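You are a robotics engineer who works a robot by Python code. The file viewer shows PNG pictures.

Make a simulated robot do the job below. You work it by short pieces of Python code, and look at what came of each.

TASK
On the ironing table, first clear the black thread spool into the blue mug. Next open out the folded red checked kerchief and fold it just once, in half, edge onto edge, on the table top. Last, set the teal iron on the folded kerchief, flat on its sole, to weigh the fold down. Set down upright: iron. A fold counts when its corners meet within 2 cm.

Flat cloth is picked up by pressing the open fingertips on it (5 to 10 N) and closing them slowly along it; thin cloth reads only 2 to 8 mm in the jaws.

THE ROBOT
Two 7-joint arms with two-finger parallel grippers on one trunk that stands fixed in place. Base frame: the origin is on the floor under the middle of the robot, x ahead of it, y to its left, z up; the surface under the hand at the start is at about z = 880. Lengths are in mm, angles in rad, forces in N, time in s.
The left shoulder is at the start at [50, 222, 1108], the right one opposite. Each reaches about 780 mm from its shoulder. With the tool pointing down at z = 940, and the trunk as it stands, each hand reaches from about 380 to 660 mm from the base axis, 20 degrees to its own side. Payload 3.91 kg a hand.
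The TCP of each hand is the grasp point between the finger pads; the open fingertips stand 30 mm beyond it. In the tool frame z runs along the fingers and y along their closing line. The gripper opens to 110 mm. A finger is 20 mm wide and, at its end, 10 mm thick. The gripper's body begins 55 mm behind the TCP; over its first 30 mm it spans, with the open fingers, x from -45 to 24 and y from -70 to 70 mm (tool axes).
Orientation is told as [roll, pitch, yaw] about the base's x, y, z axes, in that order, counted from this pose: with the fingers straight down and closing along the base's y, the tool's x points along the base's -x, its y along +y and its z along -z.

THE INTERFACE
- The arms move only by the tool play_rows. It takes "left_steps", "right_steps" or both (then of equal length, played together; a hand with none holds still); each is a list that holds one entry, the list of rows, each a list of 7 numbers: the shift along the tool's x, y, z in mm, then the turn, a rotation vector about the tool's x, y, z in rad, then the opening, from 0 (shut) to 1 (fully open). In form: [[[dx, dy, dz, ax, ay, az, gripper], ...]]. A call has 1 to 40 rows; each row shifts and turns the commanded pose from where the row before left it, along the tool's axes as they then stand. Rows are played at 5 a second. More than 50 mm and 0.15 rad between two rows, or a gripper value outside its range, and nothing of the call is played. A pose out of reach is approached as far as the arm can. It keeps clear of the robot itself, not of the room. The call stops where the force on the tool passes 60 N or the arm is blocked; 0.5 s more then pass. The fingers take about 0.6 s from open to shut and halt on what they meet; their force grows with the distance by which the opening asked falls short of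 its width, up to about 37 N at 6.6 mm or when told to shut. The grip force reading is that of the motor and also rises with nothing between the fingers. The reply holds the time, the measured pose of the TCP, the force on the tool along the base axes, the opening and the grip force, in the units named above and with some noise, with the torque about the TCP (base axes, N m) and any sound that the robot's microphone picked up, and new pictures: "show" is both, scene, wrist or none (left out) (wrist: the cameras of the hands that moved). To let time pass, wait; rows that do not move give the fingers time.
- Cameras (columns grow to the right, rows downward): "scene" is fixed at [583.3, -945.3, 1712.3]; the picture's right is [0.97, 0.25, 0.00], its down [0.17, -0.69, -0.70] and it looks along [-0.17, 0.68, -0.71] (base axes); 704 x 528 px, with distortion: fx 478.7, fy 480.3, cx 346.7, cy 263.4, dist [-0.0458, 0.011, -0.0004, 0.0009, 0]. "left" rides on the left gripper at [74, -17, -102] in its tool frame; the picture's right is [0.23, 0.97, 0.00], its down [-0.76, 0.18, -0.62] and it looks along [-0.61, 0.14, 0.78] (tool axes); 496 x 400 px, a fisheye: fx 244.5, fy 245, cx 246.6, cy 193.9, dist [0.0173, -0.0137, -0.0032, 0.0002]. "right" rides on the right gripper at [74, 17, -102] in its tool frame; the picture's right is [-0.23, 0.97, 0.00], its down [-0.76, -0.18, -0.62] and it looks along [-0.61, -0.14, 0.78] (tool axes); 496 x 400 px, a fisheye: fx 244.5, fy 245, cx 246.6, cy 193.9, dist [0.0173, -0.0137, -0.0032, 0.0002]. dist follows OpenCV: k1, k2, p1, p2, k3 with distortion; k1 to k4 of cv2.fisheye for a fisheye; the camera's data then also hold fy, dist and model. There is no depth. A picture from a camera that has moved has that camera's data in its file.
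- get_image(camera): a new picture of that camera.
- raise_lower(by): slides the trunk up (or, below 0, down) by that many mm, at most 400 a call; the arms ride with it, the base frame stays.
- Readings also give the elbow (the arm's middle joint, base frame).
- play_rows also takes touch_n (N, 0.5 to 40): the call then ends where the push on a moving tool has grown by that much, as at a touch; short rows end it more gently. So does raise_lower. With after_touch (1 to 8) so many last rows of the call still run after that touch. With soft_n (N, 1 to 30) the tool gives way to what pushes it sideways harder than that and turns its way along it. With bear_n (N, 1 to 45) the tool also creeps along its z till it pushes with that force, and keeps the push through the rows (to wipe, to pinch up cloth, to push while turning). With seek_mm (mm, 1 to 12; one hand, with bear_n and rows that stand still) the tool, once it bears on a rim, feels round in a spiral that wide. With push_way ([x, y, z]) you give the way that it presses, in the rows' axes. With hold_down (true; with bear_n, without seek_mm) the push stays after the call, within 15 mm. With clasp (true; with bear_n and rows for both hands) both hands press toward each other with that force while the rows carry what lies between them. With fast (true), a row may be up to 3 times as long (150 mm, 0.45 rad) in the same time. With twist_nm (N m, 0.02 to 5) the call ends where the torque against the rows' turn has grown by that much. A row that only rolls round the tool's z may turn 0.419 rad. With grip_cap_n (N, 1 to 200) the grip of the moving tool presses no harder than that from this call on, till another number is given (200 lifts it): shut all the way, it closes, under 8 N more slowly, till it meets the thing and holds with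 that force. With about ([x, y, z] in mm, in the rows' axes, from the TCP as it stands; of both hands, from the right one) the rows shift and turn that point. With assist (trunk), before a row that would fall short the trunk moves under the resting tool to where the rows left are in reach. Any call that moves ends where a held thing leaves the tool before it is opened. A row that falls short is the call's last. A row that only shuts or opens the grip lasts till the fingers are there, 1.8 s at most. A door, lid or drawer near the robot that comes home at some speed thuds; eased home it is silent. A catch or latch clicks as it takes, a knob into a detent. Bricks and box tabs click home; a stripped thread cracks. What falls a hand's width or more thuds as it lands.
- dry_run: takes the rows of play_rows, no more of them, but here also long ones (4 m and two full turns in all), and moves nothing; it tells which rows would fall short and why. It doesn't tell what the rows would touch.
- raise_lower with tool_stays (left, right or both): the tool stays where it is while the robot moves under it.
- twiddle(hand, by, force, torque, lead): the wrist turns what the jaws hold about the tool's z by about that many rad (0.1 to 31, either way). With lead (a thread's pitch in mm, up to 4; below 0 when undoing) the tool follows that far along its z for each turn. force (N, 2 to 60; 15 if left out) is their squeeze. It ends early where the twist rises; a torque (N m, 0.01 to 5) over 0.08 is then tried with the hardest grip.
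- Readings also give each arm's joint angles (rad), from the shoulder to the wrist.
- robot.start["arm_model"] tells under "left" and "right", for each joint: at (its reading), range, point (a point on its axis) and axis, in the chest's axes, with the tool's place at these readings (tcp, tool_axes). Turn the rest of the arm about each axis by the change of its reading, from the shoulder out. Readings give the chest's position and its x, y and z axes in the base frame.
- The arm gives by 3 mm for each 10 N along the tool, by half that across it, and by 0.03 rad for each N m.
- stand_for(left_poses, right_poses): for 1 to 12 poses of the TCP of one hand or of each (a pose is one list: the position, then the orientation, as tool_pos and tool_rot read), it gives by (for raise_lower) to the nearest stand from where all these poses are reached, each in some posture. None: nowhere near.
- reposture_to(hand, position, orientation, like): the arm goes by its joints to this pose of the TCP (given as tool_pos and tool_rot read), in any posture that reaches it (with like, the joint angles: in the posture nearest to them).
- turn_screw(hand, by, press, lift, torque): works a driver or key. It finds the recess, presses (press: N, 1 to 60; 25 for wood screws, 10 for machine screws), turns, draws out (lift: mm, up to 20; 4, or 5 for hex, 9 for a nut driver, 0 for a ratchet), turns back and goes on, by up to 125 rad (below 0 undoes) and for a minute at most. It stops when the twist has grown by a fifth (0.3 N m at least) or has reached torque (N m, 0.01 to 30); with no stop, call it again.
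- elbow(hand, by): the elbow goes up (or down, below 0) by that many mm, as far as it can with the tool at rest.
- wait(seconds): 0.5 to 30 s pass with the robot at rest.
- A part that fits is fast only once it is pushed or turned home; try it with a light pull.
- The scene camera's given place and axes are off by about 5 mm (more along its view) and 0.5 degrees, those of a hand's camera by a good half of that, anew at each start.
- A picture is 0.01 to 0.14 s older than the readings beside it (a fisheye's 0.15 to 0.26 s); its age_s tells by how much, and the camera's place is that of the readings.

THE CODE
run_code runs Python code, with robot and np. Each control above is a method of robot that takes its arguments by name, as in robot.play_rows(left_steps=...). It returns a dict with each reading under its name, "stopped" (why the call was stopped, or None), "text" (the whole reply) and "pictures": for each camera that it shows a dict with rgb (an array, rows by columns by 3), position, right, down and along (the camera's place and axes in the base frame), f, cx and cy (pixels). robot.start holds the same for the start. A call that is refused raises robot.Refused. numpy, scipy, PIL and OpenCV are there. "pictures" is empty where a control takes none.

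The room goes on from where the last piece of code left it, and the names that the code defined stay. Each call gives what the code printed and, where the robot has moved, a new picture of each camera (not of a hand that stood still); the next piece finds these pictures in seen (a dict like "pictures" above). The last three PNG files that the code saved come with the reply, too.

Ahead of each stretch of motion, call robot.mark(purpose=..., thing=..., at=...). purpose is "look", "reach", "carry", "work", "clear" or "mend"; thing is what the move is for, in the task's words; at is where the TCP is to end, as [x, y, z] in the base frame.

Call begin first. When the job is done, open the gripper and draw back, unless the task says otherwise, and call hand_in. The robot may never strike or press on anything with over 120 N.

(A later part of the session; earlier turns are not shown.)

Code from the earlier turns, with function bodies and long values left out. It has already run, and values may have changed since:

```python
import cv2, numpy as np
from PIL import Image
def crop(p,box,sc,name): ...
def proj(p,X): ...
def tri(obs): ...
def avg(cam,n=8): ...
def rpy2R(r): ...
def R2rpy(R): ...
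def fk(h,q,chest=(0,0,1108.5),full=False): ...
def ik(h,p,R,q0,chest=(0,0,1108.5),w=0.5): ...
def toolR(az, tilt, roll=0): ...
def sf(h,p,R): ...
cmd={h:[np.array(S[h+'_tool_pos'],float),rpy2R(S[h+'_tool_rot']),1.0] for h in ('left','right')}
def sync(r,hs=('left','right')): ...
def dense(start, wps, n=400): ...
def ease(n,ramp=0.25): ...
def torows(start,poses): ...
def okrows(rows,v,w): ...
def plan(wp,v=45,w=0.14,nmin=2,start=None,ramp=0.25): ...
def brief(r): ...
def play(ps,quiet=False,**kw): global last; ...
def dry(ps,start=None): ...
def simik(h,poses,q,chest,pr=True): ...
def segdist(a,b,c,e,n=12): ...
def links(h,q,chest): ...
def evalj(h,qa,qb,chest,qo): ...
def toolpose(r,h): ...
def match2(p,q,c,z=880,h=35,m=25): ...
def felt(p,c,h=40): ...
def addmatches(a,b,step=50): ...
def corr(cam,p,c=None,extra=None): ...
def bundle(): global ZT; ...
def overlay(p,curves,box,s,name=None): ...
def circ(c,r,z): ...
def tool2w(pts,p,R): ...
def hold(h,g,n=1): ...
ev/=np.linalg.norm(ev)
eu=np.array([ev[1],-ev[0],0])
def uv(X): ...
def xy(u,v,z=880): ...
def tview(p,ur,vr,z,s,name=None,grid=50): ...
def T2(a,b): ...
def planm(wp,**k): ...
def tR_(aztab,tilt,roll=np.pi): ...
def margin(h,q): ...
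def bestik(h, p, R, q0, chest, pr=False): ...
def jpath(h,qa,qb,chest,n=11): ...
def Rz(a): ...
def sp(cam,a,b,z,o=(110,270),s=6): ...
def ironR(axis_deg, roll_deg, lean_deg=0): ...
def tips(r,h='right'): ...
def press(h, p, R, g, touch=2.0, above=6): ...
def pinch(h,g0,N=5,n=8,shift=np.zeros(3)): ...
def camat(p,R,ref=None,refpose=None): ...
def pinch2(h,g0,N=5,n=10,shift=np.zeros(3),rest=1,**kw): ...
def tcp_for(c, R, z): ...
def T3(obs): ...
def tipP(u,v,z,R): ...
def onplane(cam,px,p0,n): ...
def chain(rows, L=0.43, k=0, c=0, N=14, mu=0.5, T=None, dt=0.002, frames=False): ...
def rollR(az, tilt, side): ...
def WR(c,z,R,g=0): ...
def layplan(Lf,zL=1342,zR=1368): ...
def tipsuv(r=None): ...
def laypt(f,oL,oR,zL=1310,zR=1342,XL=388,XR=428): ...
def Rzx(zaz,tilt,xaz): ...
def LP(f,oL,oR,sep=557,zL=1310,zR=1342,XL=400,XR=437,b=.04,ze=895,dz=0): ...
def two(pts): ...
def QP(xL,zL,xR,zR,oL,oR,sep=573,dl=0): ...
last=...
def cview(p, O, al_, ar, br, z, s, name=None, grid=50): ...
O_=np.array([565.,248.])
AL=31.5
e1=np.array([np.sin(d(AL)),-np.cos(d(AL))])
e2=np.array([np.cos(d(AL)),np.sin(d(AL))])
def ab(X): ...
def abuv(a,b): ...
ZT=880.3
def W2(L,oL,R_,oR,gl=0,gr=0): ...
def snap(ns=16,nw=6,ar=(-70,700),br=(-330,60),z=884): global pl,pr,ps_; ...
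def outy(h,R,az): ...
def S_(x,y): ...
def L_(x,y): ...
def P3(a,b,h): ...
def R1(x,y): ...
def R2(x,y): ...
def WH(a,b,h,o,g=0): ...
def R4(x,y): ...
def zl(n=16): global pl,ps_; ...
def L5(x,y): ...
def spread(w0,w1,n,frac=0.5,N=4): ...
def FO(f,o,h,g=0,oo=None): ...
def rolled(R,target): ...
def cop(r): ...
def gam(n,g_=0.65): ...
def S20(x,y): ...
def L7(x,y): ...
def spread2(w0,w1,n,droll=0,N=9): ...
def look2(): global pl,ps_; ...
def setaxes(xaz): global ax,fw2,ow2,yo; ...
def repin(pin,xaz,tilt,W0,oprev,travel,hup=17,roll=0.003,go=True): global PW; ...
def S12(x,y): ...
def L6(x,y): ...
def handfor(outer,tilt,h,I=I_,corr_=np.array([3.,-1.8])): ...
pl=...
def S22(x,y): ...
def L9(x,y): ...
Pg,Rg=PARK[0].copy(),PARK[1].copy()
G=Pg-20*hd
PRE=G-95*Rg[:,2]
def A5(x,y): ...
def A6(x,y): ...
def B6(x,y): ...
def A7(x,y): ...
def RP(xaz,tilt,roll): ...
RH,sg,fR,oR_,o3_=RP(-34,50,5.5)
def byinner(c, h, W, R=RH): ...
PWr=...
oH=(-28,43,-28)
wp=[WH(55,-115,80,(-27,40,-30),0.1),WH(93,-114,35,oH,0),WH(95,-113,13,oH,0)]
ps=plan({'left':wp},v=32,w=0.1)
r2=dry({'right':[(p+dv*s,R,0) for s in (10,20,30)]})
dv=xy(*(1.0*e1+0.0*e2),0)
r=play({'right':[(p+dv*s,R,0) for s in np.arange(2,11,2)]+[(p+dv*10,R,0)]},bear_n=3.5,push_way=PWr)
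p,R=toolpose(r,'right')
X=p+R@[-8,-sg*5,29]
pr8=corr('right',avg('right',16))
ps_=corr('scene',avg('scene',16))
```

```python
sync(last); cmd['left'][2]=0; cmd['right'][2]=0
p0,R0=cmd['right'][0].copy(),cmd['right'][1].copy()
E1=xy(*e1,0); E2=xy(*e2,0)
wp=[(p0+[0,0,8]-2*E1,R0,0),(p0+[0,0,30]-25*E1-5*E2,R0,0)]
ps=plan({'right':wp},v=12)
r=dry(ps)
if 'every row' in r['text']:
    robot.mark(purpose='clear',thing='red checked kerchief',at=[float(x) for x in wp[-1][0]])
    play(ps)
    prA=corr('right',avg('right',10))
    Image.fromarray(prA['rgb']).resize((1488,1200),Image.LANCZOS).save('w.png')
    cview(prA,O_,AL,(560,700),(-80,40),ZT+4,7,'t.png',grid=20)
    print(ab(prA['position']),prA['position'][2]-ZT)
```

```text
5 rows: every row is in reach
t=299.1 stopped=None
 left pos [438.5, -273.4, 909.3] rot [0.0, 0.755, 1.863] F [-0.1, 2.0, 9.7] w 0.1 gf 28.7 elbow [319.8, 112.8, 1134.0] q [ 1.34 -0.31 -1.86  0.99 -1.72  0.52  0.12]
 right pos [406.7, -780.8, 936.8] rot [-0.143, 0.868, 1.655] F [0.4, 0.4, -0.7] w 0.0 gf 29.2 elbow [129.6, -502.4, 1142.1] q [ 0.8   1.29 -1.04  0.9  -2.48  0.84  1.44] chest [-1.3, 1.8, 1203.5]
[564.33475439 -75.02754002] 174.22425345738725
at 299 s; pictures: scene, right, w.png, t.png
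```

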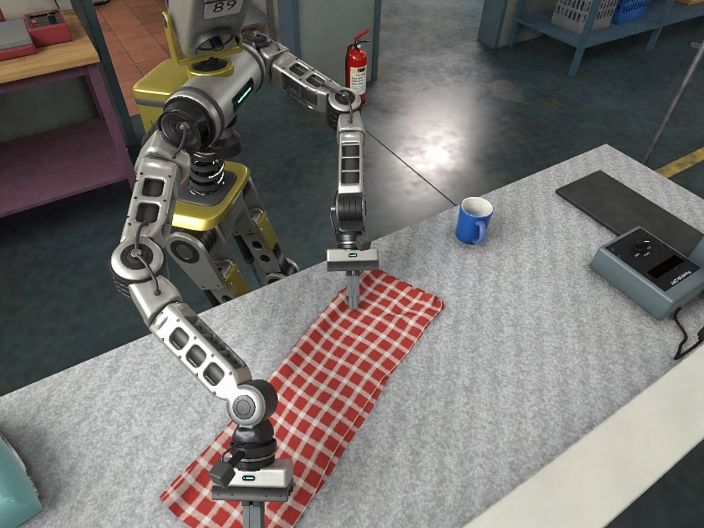

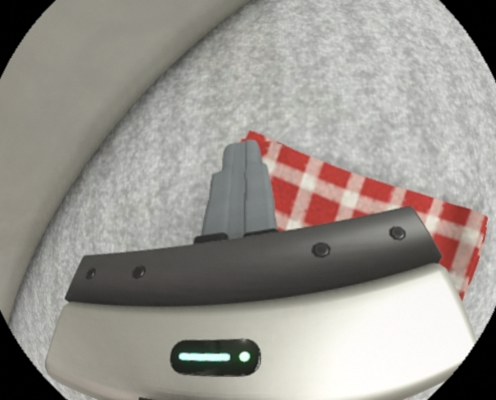

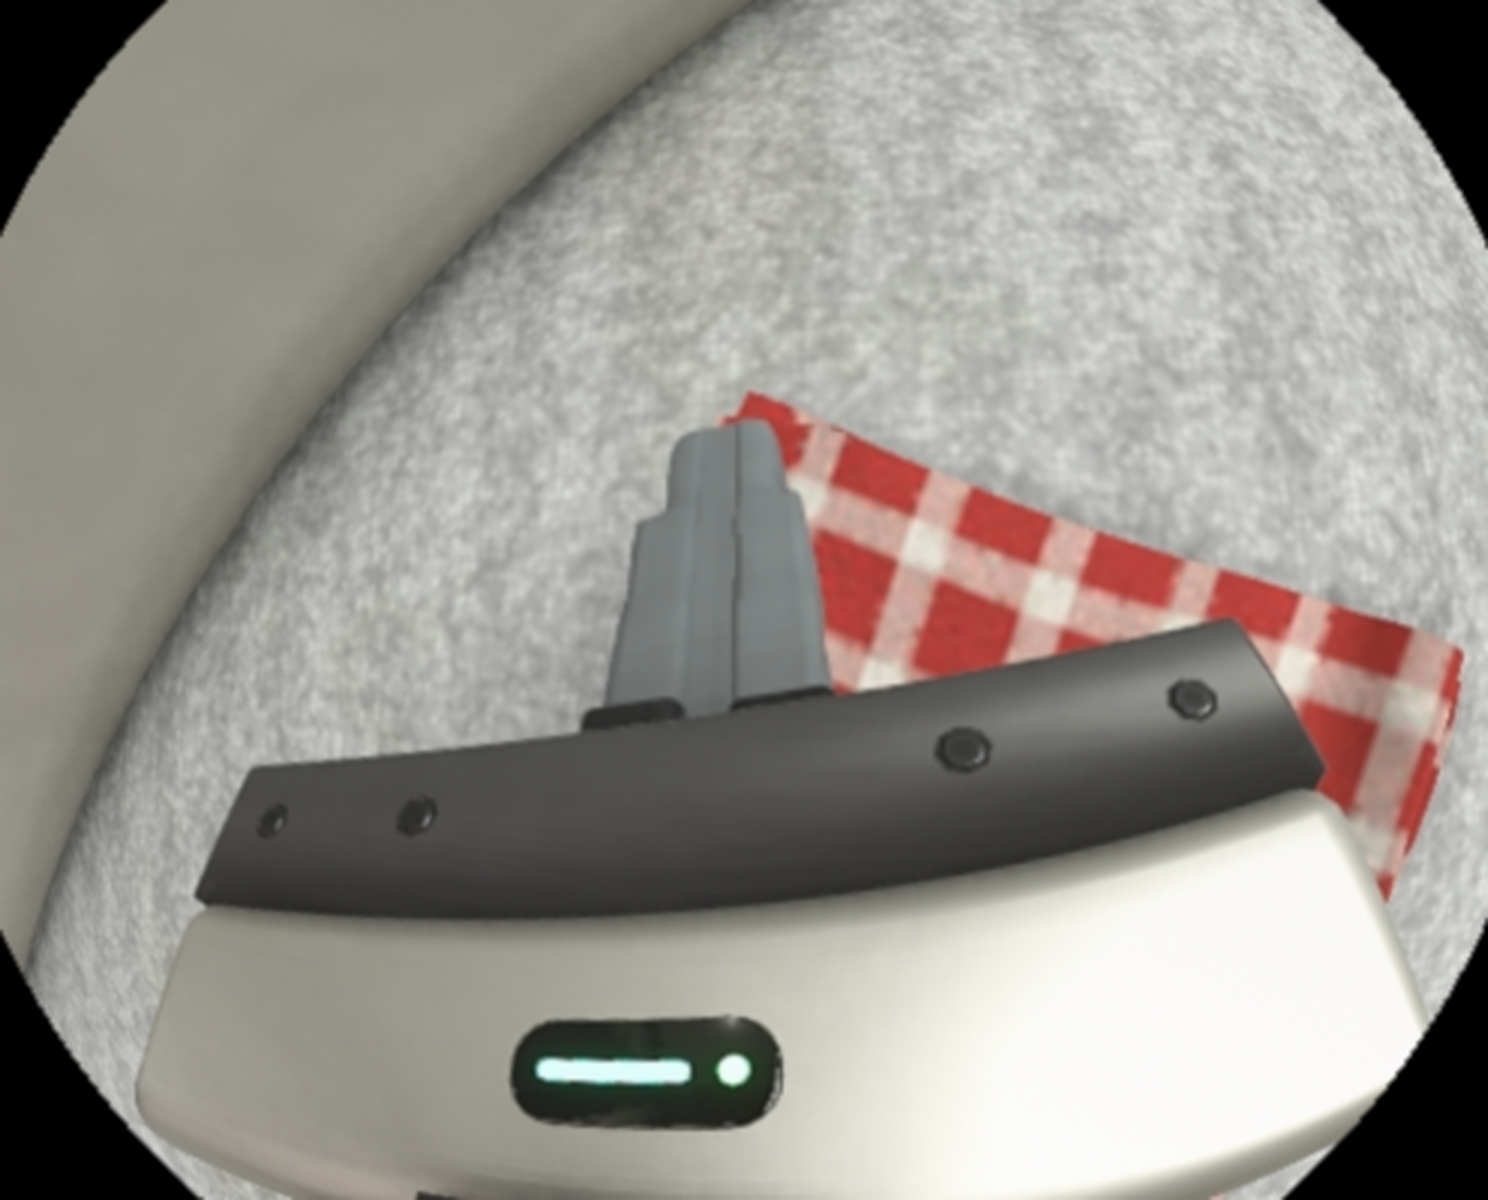

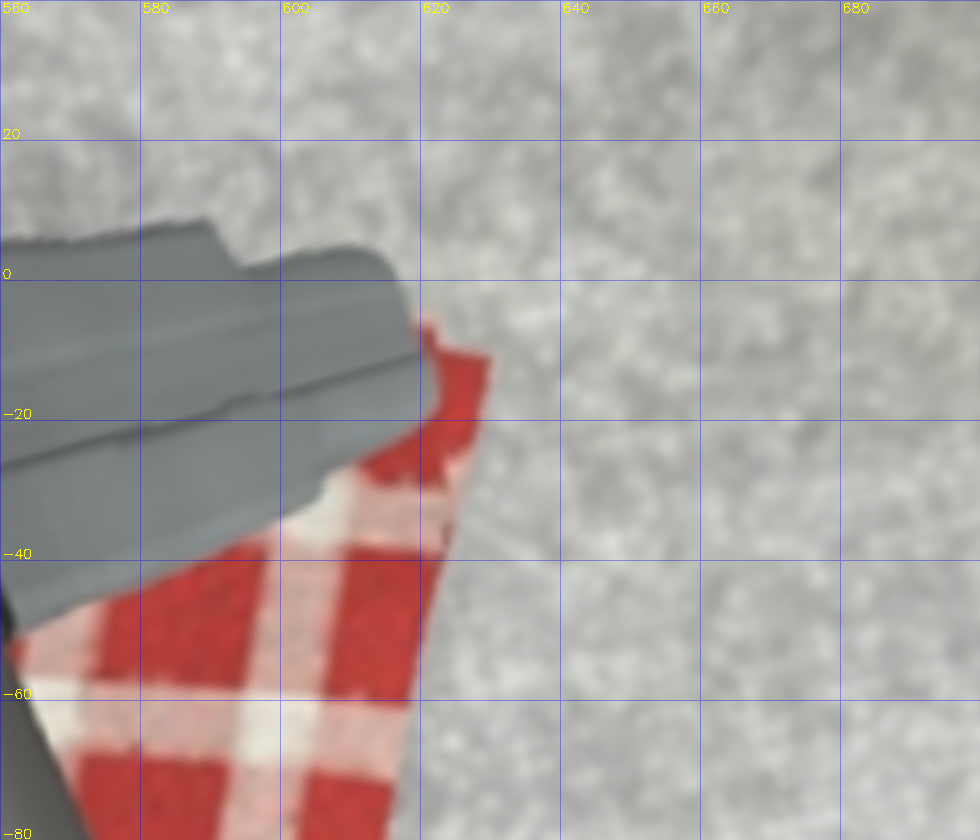

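```python
def camat(h,p,ref,pos,R):
    p0,R0=toolpose(ref,h); T=R@R0.T
    q=dict(p); q['position']=pos+T@(np.array(p['position'])-p0)
    for k in ('right','down','along'): q[k]=T@np.array(p[k])
    return q
refA=last
Xc=P3(625,-10,8)
for (a,b,h,o) in [(600,-120,50,(-15,50,-15)),(620,-130,50,(0,55,0)),(640,-140,50,(10,55,10)),(640,-150,60,(10,45,10))]:
    w=WH(a,b,h,o,0.5); q=camat('right',prA,refA,w[0],w[1])
    print((a,b,h,o),'uv',abuv(a,b).round(),'cam ab',ab(q['position']).round(),round(q['position'][2]-ZT),'px',proj(q,Xc).round())
    ps=plan({'right':[w]},v=35); dry(ps)
crop(prA,(215,110,295,170),14,'w.png')
```

```text
(600, -120, 50, (-15, 50, -15)) uv [ 776. -326.] cam ab [ 598. -200.] 177 px [165. 239.]
4 rows: every row is in reach
(620, -130, 50, (0, 55, 0)) uv [ 778. -349.] cam ab [ 633. -217.] 171 px [160. 232.]
6 rows: every row is in reach
(640, -140, 50, (10, 55, 10)) uv [ 780. -371.] cam ab [ 668. -224.] 171 px [155. 236.]
8 rows: every row is in reach
(640, -150, 60, (10, 45, 10)) uv [ 772. -376.] cam ab [ 676. -213.] 191 px [142. 249.]
8 rows: every row is in reach
at 299 s; pictures: scene, w.png
```

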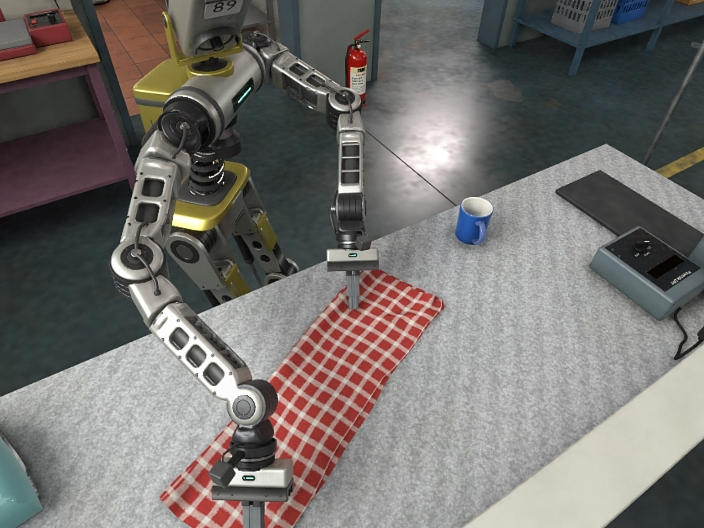

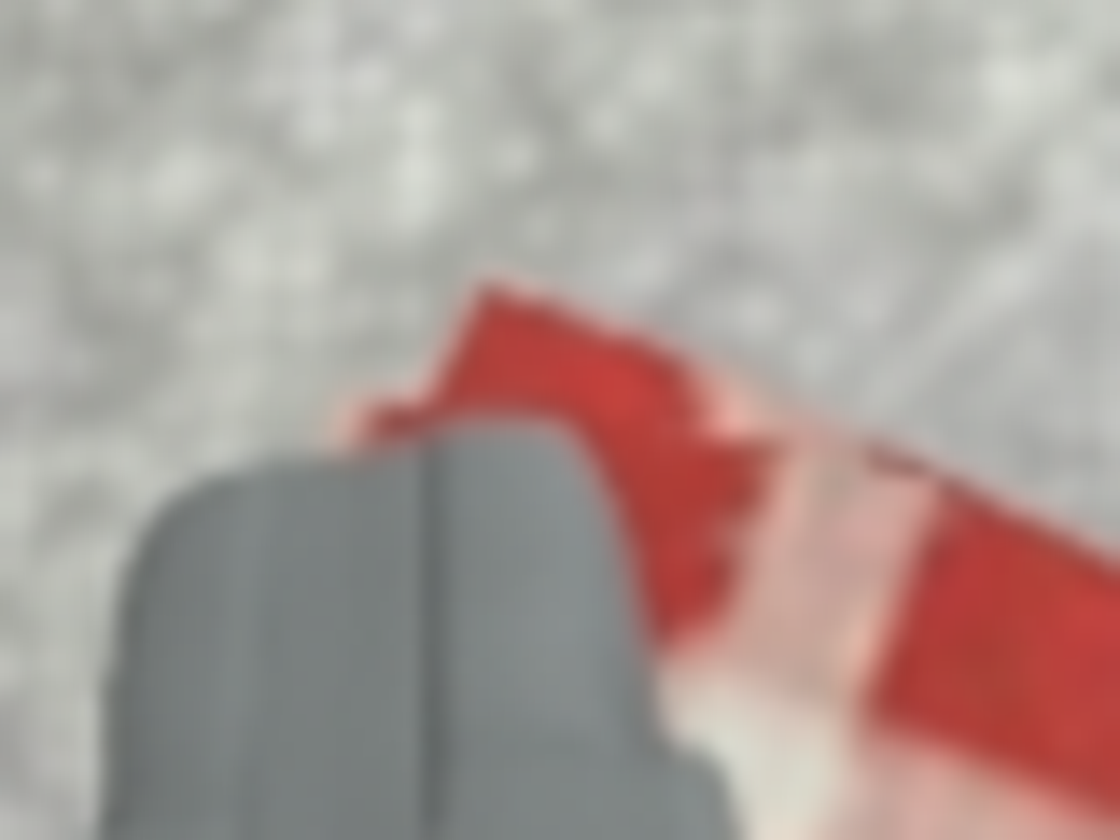

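```python
p0_,R0_=toolpose(refA,'right')
print(p0_,R0_, R0_.T@(prA['position']-p0_), R0_.T@prA['along'])
w=WH(600,-120,50,(-15,50,-15),0.5); print(w)
q=camat('right',prA,refA,w[0],w[1]); print(w[1].T@(q['position']-w[0]),w[1].T@q['along'])
print(eu,ev,ZT,Xc,proj(prA,Xc))
```

```text
[ 406.7 -780.8  936.8] [[ 0.46964794  0.26001715  0.84369538]
 [ 0.72310858 -0.66155626 -0.19863861]
 [ 0.50650251  0.70337358 -0.49871917]] [ 60.32974214  56.53312494 -95.04984758] [-0.47359992 -0.49678051  0.72725068]
(array([ 305.99017221, -759.91912218,  949.58362829]), array([[ 3.20920853e-01, -8.66449792e-01,  3.82458579e-01],
       [-5.56943191e-01, -4.99264217e-01, -6.63739048e-01],
       [ 7.66044443e-01,  2.77555756e-17, -6.42787610e-01]]), 0.5)
[ 60.32974214  56.53312494 -95.04984758] [-0.47359992 -0.49678051  0.72725068]
[ 0.70650591 -0.70770714  0.        ] [0.70770714 0.70650591 0.        ] 880.3 [ 418.5459902 -829.9054089  888.3      ] [244.81918285 133.52466956]
at 299 s; pictures: none, as the robot has not moved
```

```python
R0=np.diag([-1.,1,-1])
pp,RR=toolpose(refA,'right'); print(RR.T@(prA['position']-pp), np.abs(RR-cmd['right'][1]).max(), pp-cmd['right'][0])
for (a,b,h,o) in [(600,-120,50,(-15,50,-15)),(620,-130,50,(0,55,0)),(640,-130,45,(10,55,10)),(640,-150,60,(10,45,10))]:
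    w=WH(a,b,h,o,0.5); q=camat('right',prA,refA,w[0],w[1])
    print((a,b,h,o),'uv',abuv(a,b).round(),'cam ab',ab(q['position']).round(),round(q['position'][2]-ZT),'px',proj(q,Xc).round())
print(G,PRE,Rg)
```

```text
[  71.63834156   20.65595911 -101.54518649] 0.001279327964920307 [ 1.20407612  0.32436192 -2.8       ]
(600, -120, 50, (-15, 50, -15)) uv [ 776. -326.] cam ab [ 575. -173.] 189 px [172.  95.]
(620, -130, 50, (0, 55, 0)) uv [ 778. -349.] cam ab [ 603. -198.] 184 px [180.  93.]
(640, -130, 45, (10, 55, 10)) uv [ 789. -366.] cam ab [ 635. -200.] 179 px [178.  89.]
(640, -150, 60, (10, 45, 10)) uv [ 772. -376.] cam ab [ 644. -197.] 204 px [169.  69.]
[ -83.00444542 -798.90592952 1007.1       ] [ -62.37638946 -772.64811191 1096.03823881] [[ 0.8040773  -0.55345373 -0.21713743]
 [-0.594423   -0.75515919 -0.27639808]
 [-0.01099978  0.3513169  -0.93619199]]
at 299 s; pictures: none, as the robot has not moved
```

```python
w=WH(620,-125,50,(8,50,8),0.5)
ps=plan({'right':[w]},v=35)
r=dry(ps)
if 'every row' in r['text']:
    robot.mark(purpose='clear',thing='red checked kerchief',at=[float(x) for x in w[0]])
    play(ps)
    prB=corr('right',avg('right',16))
    Image.fromarray(prB['rgb']).resize((1488,1200),Image.LANCZOS).save('w.png')
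    cview(prB,O_,AL,(560,700),(-80,40),ZT+4,7,'t.png',grid=20)
    c=proj(prB,Xc).round().astype(int); print(c); crop(prB,(c[0]-35,c[1]-25,c[0]+35,c[1]+35),14,'c.png')
    print(ab(prB['position']),prB['position'][2]-ZT)
```

```text
7 rows: every row is in reach
t=300.9 stopped=None
 left pos [438.5, -273.4, 909.3] rot [0.0, 0.755, 1.863] F [0.1, 2.0, 8.5] w 0.1 gf 28.7 elbow [319.8, 112.8, 1134.0] q [ 1.34 -0.31 -1.86  0.99 -1.72  0.52  0.12]
 right pos [289.6, -784.2, 948.2] rot [0.001, 0.879, 2.493] F [0.2, 0.0, 0.7] w 54.6 gf 0.1 elbow [40.2, -517.0, 1253.9] q [ 0.3   1.8  -1.28  1.18 -2.23 -0.17  1.27] chest [-1.3, 1.8, 1203.5]
[190  77]
[ 617.38060551 -184.08176043] 186.86579577936823
at 301 s; pictures: scene, right, w.png, t.png, c.png
```

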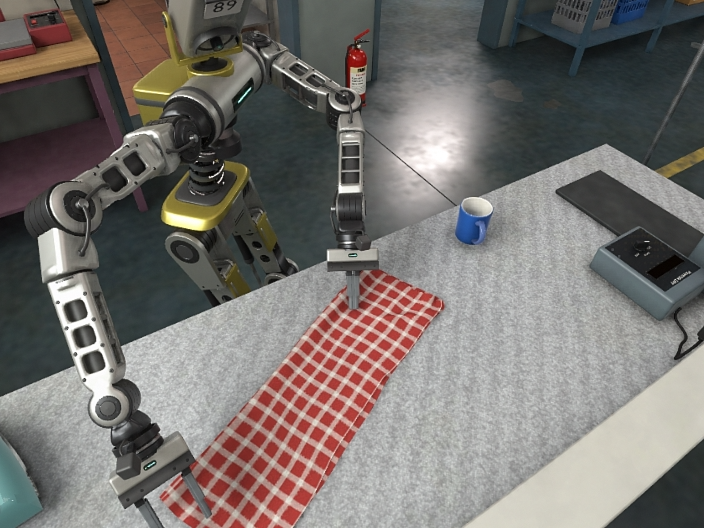

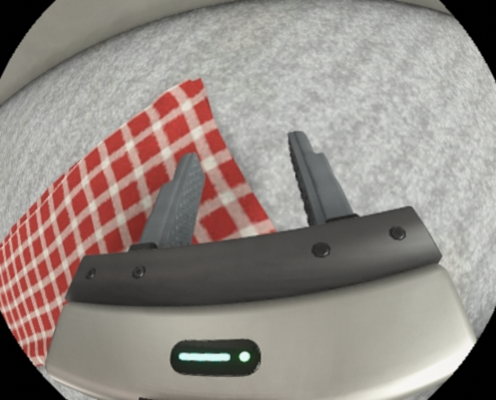

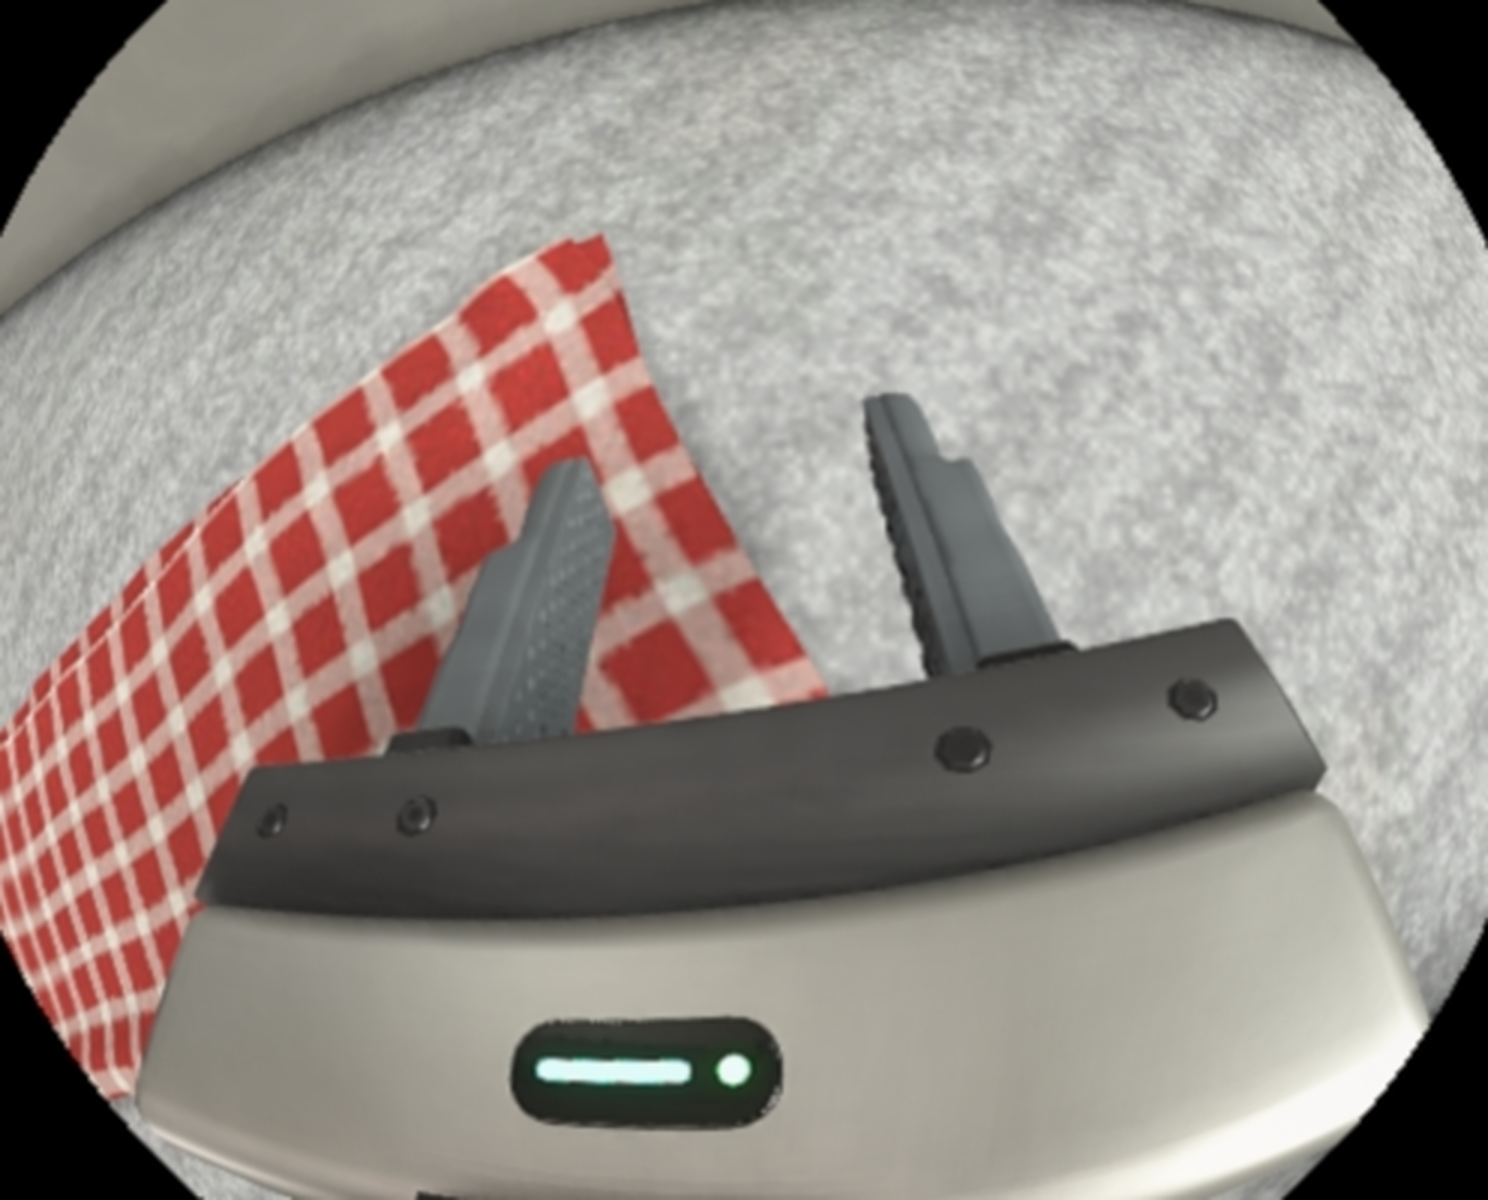

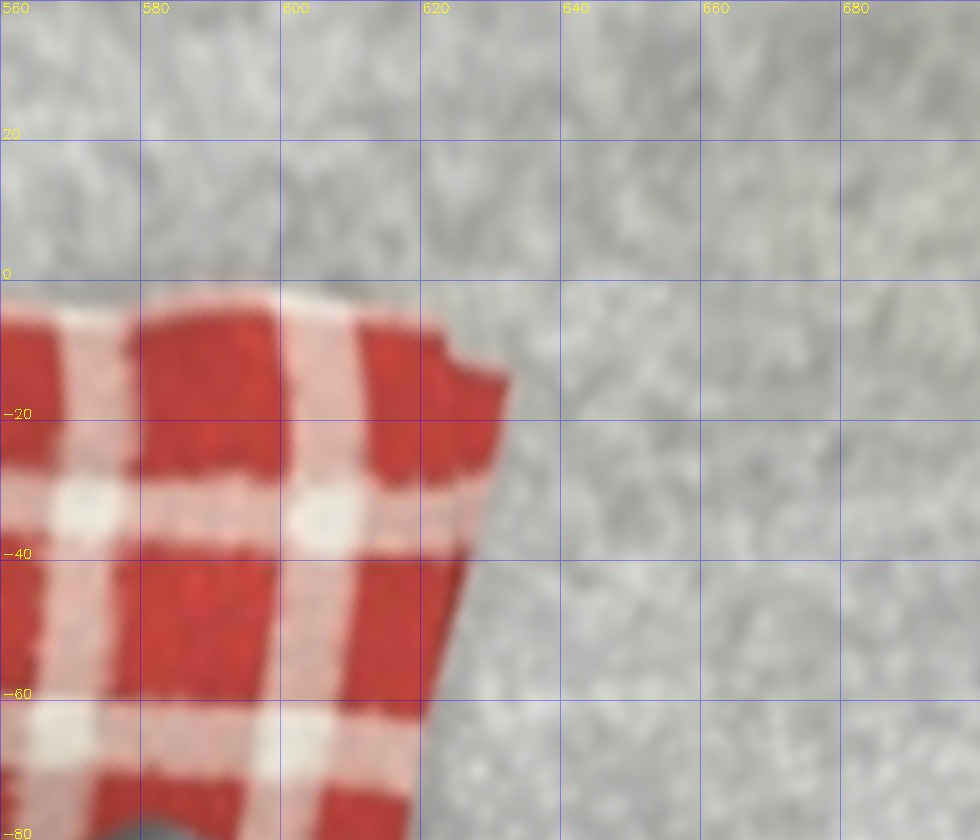

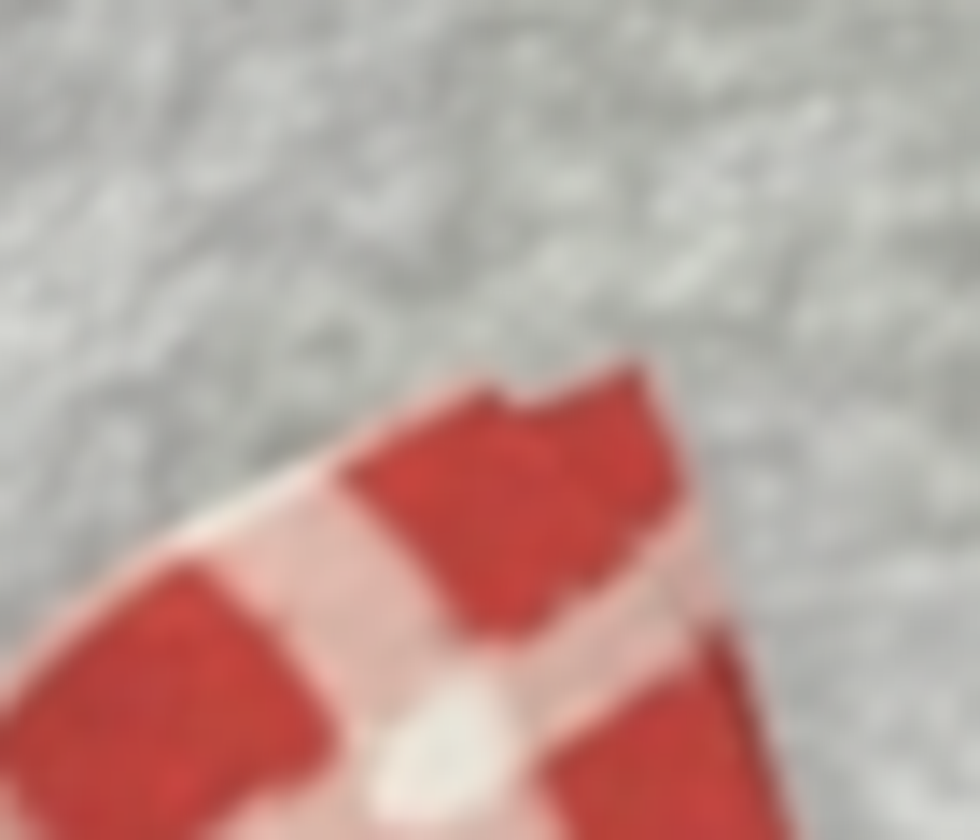

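```python
Tt,r1=tri([(prA,(238.6,138.2)),(prB,(188.9,77.8))]); Tl,r2=tri([(prA,(249.3,129.6)),(prB,(200.2,76.6))])
print(ab(Tt),Tt[2]-ZT,r1,ab(Tl),Tl[2]-ZT,r2,'dist',np.linalg.norm(Tt-Tl))
look2(); plA=pl; psA=ps_
Image.fromarray(pl['rgb']).resize((1488,1200),Image.LANCZOS).save('w.png')
```

```text
[623.3546853  -2.930603 ] 0.8707355902549807 [np.float64(0.5258591833421131), np.float64(0.5258591833420939)] [633.14827827  -8.6696701 ] -1.2656547999356462 [np.float64(0.8350207100019519), np.float64(0.8350207100018782)] dist 11.550563545069044
at 301 s; pictures: s.png, t.png, w.png
```

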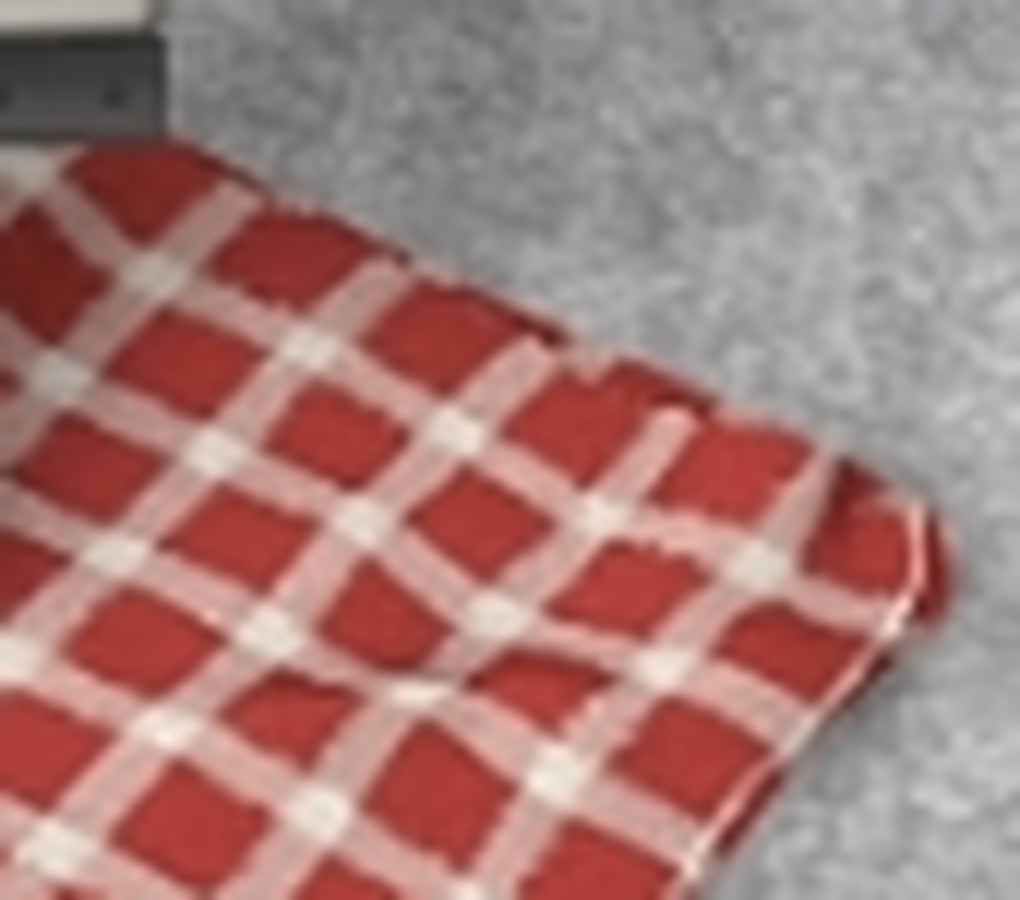

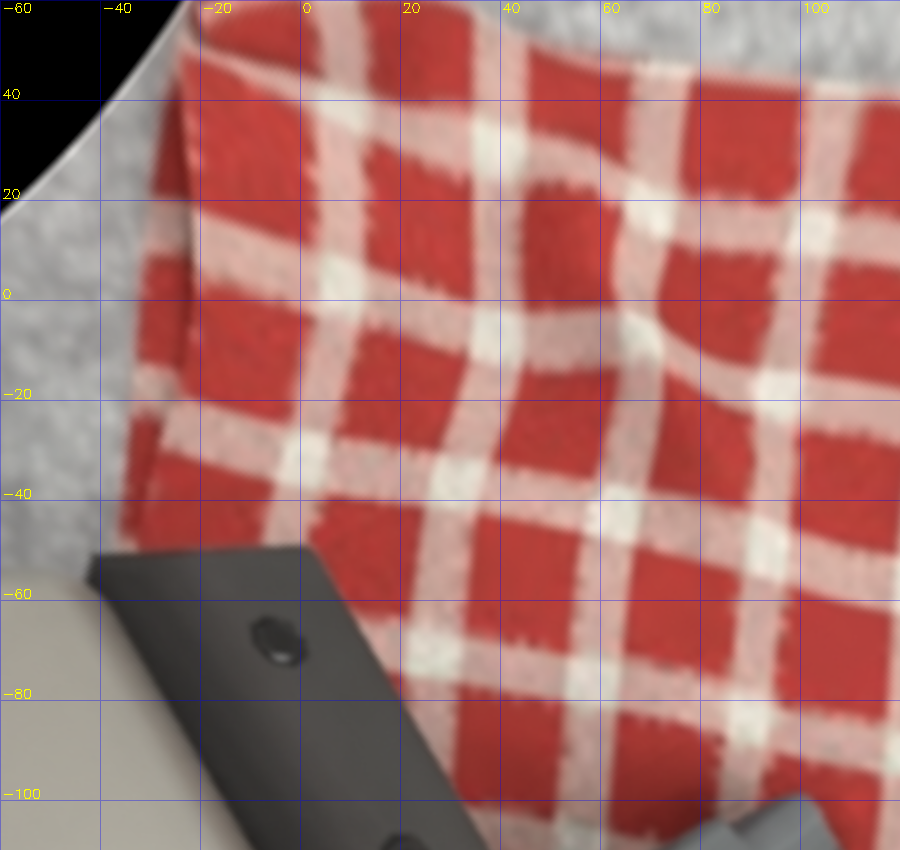

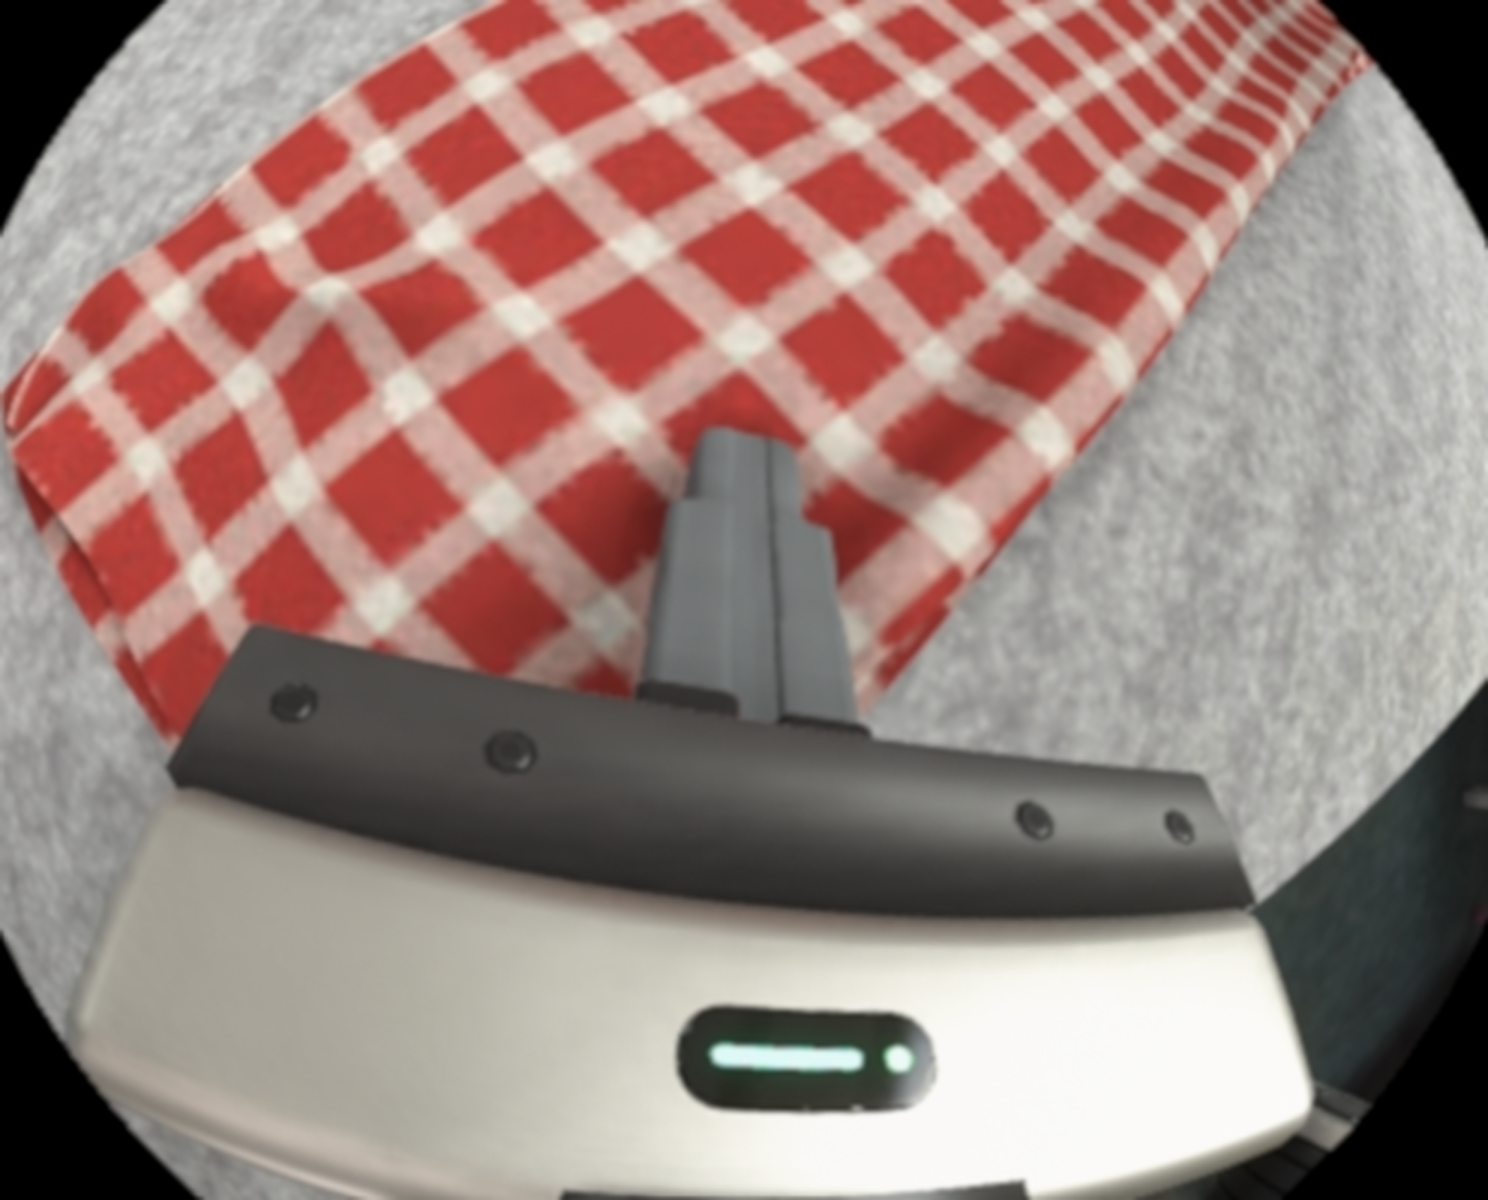

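```python
refL=last; Xl=P3(-20,60,8)
for (a,b,h,o) in [(60,-50,45,(0,40,0)),(40,-20,45,(5,40,5)),(20,0,45,(0,40,0)),(-20,-20,45,(10,40,10)),(20,-30,45,(20,40,20))]:
    w=WH(a,b,h,o,0.0); q=camat('left',plA,refL,w[0],w[1])
    print((a,b,h,o),'uv',abuv(a,b).round(),'cam ab',ab(q['position']).round(),round(q['position'][2]-ZT),'px',proj(q,Xl).round())
    ps=plan({'left':[(cmd['left'][0]+[0,0,25],cmd['left'][1],0),w]},v=35); dry(ps)
print(ab(plA['position']),plA['position'][2]-ZT, ab(psA['position']))
print(cmd['left'])
crop(plA,(0,90,70,190),10,'c.png')
```

```text
(60, -50, 45, (0, 40, 0)) uv [554. 171.] cam ab [ 30. -65.] 197 px [109.  82.]
6 rows: every row is in reach
(40, -20, 45, (5, 40, 5)) uv [569. 203.] cam ab [ 12. -38.] 197 px [144.  93.]
6 rows: every row is in reach
(20, 0, 45, (0, 40, 0)) uv [575. 231.] cam ab [-10. -15.] 197 px [167. 113.]
8 rows: every row is in reach
(-20, -20, 45, (10, 40, 10)) uv [537. 255.] cam ab [-47. -40.] 197 px [222.  73.]
8 rows: every row is in reach
(20, -30, 45, (20, 40, 20)) uv [550. 215.] cam ab [ -3. -54.] 197 px [191.  62.]
9 rows: every row is in reach
[  56.44992108 -114.19951439] 157.36724332586755 [701.87804451 172.1154251 ]
[array([ 438.4, -273.3,  909.3]), array([[ 2.11280401e-01, -9.56942437e-01,  1.99052164e-01],
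       [-6.94798565e-01, -2.90276841e-01, -6.58023031e-01],
       [ 6.87470396e-01,  7.26212282e-04, -7.26212040e-01]]), 0]
at 301 s; pictures: scene, c.png
```

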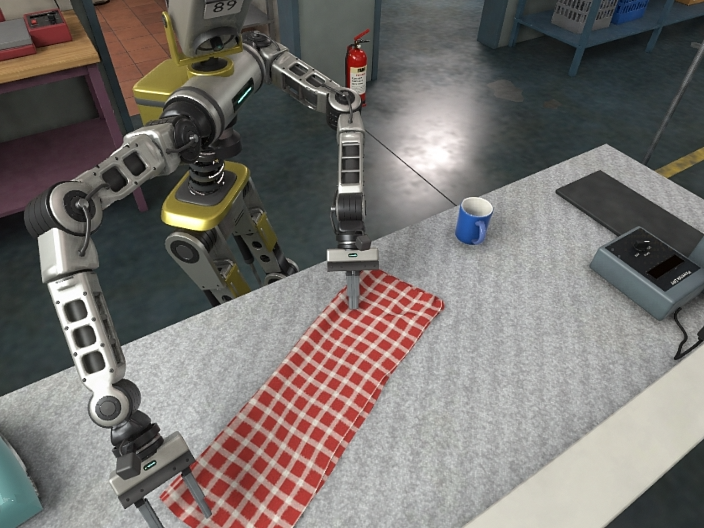

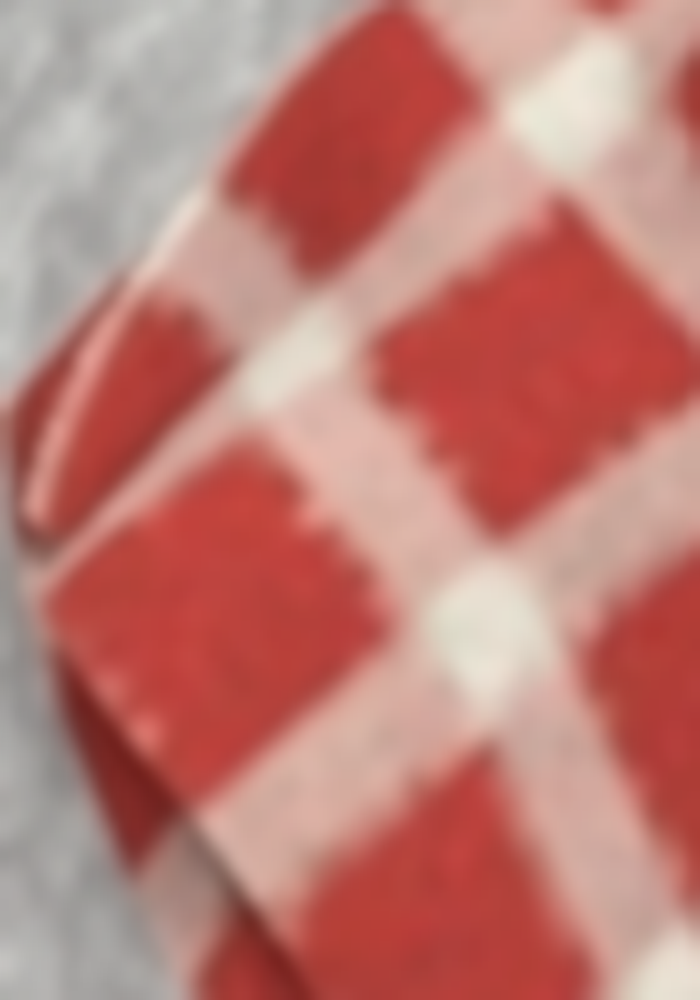

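```python
w=WH(15,-10,45,(0,40,0),0.0)
ps=plan({'left':[(cmd['left'][0]+[0,0,25],cmd['left'][1],0),w]},v=30)
r=dry(ps)
if 'every row' in r['text']:
    robot.mark(purpose='clear',thing='red checked kerchief',at=[float(x) for x in w[0]])
    play(ps)
    plB=corr('left',avg('left',16)); psB=corr('scene',avg('scene',32))
    cview(plB,O_,AL,(-60,80),(-20,100),ZT+4,7,'t.png',grid=20)
    c=proj(plB,Xl).round().astype(int); print(c); crop(plB,(c[0]-35,c[1]-25,c[0]+45,c[1]+45),14,'c.png')
    crop(psB,(415,280,455,325),22,'s.png')
```

```text
9 rows: every row is in reach
t=303.2 stopped=None
 left pos [548.7, -222.7, 942.6] rot [-0.003, 0.693, 2.354] F [0.4, 0.2, 0.3] w 0.1 gf 28.8 elbow [322.8, 104.3, 1158.5] q [ 1.43 -0.35 -1.85  0.76 -1.83  0.68  0.52]
 right pos [289.5, -784.4, 946.3] rot [0.0, 0.877, 2.491] F [0.5, -0.4, -0.4] w 54.6 gf 0.0 elbow [40.2, -517.0, 1253.9] q [ 0.3   1.8  -1.28  1.18 -2.24 -0.17  1.27] chest [0.1, 1.0, 1201.9]
[168  97]
at 303 s; pictures: scene, left, t.png, c.png, s.png
```

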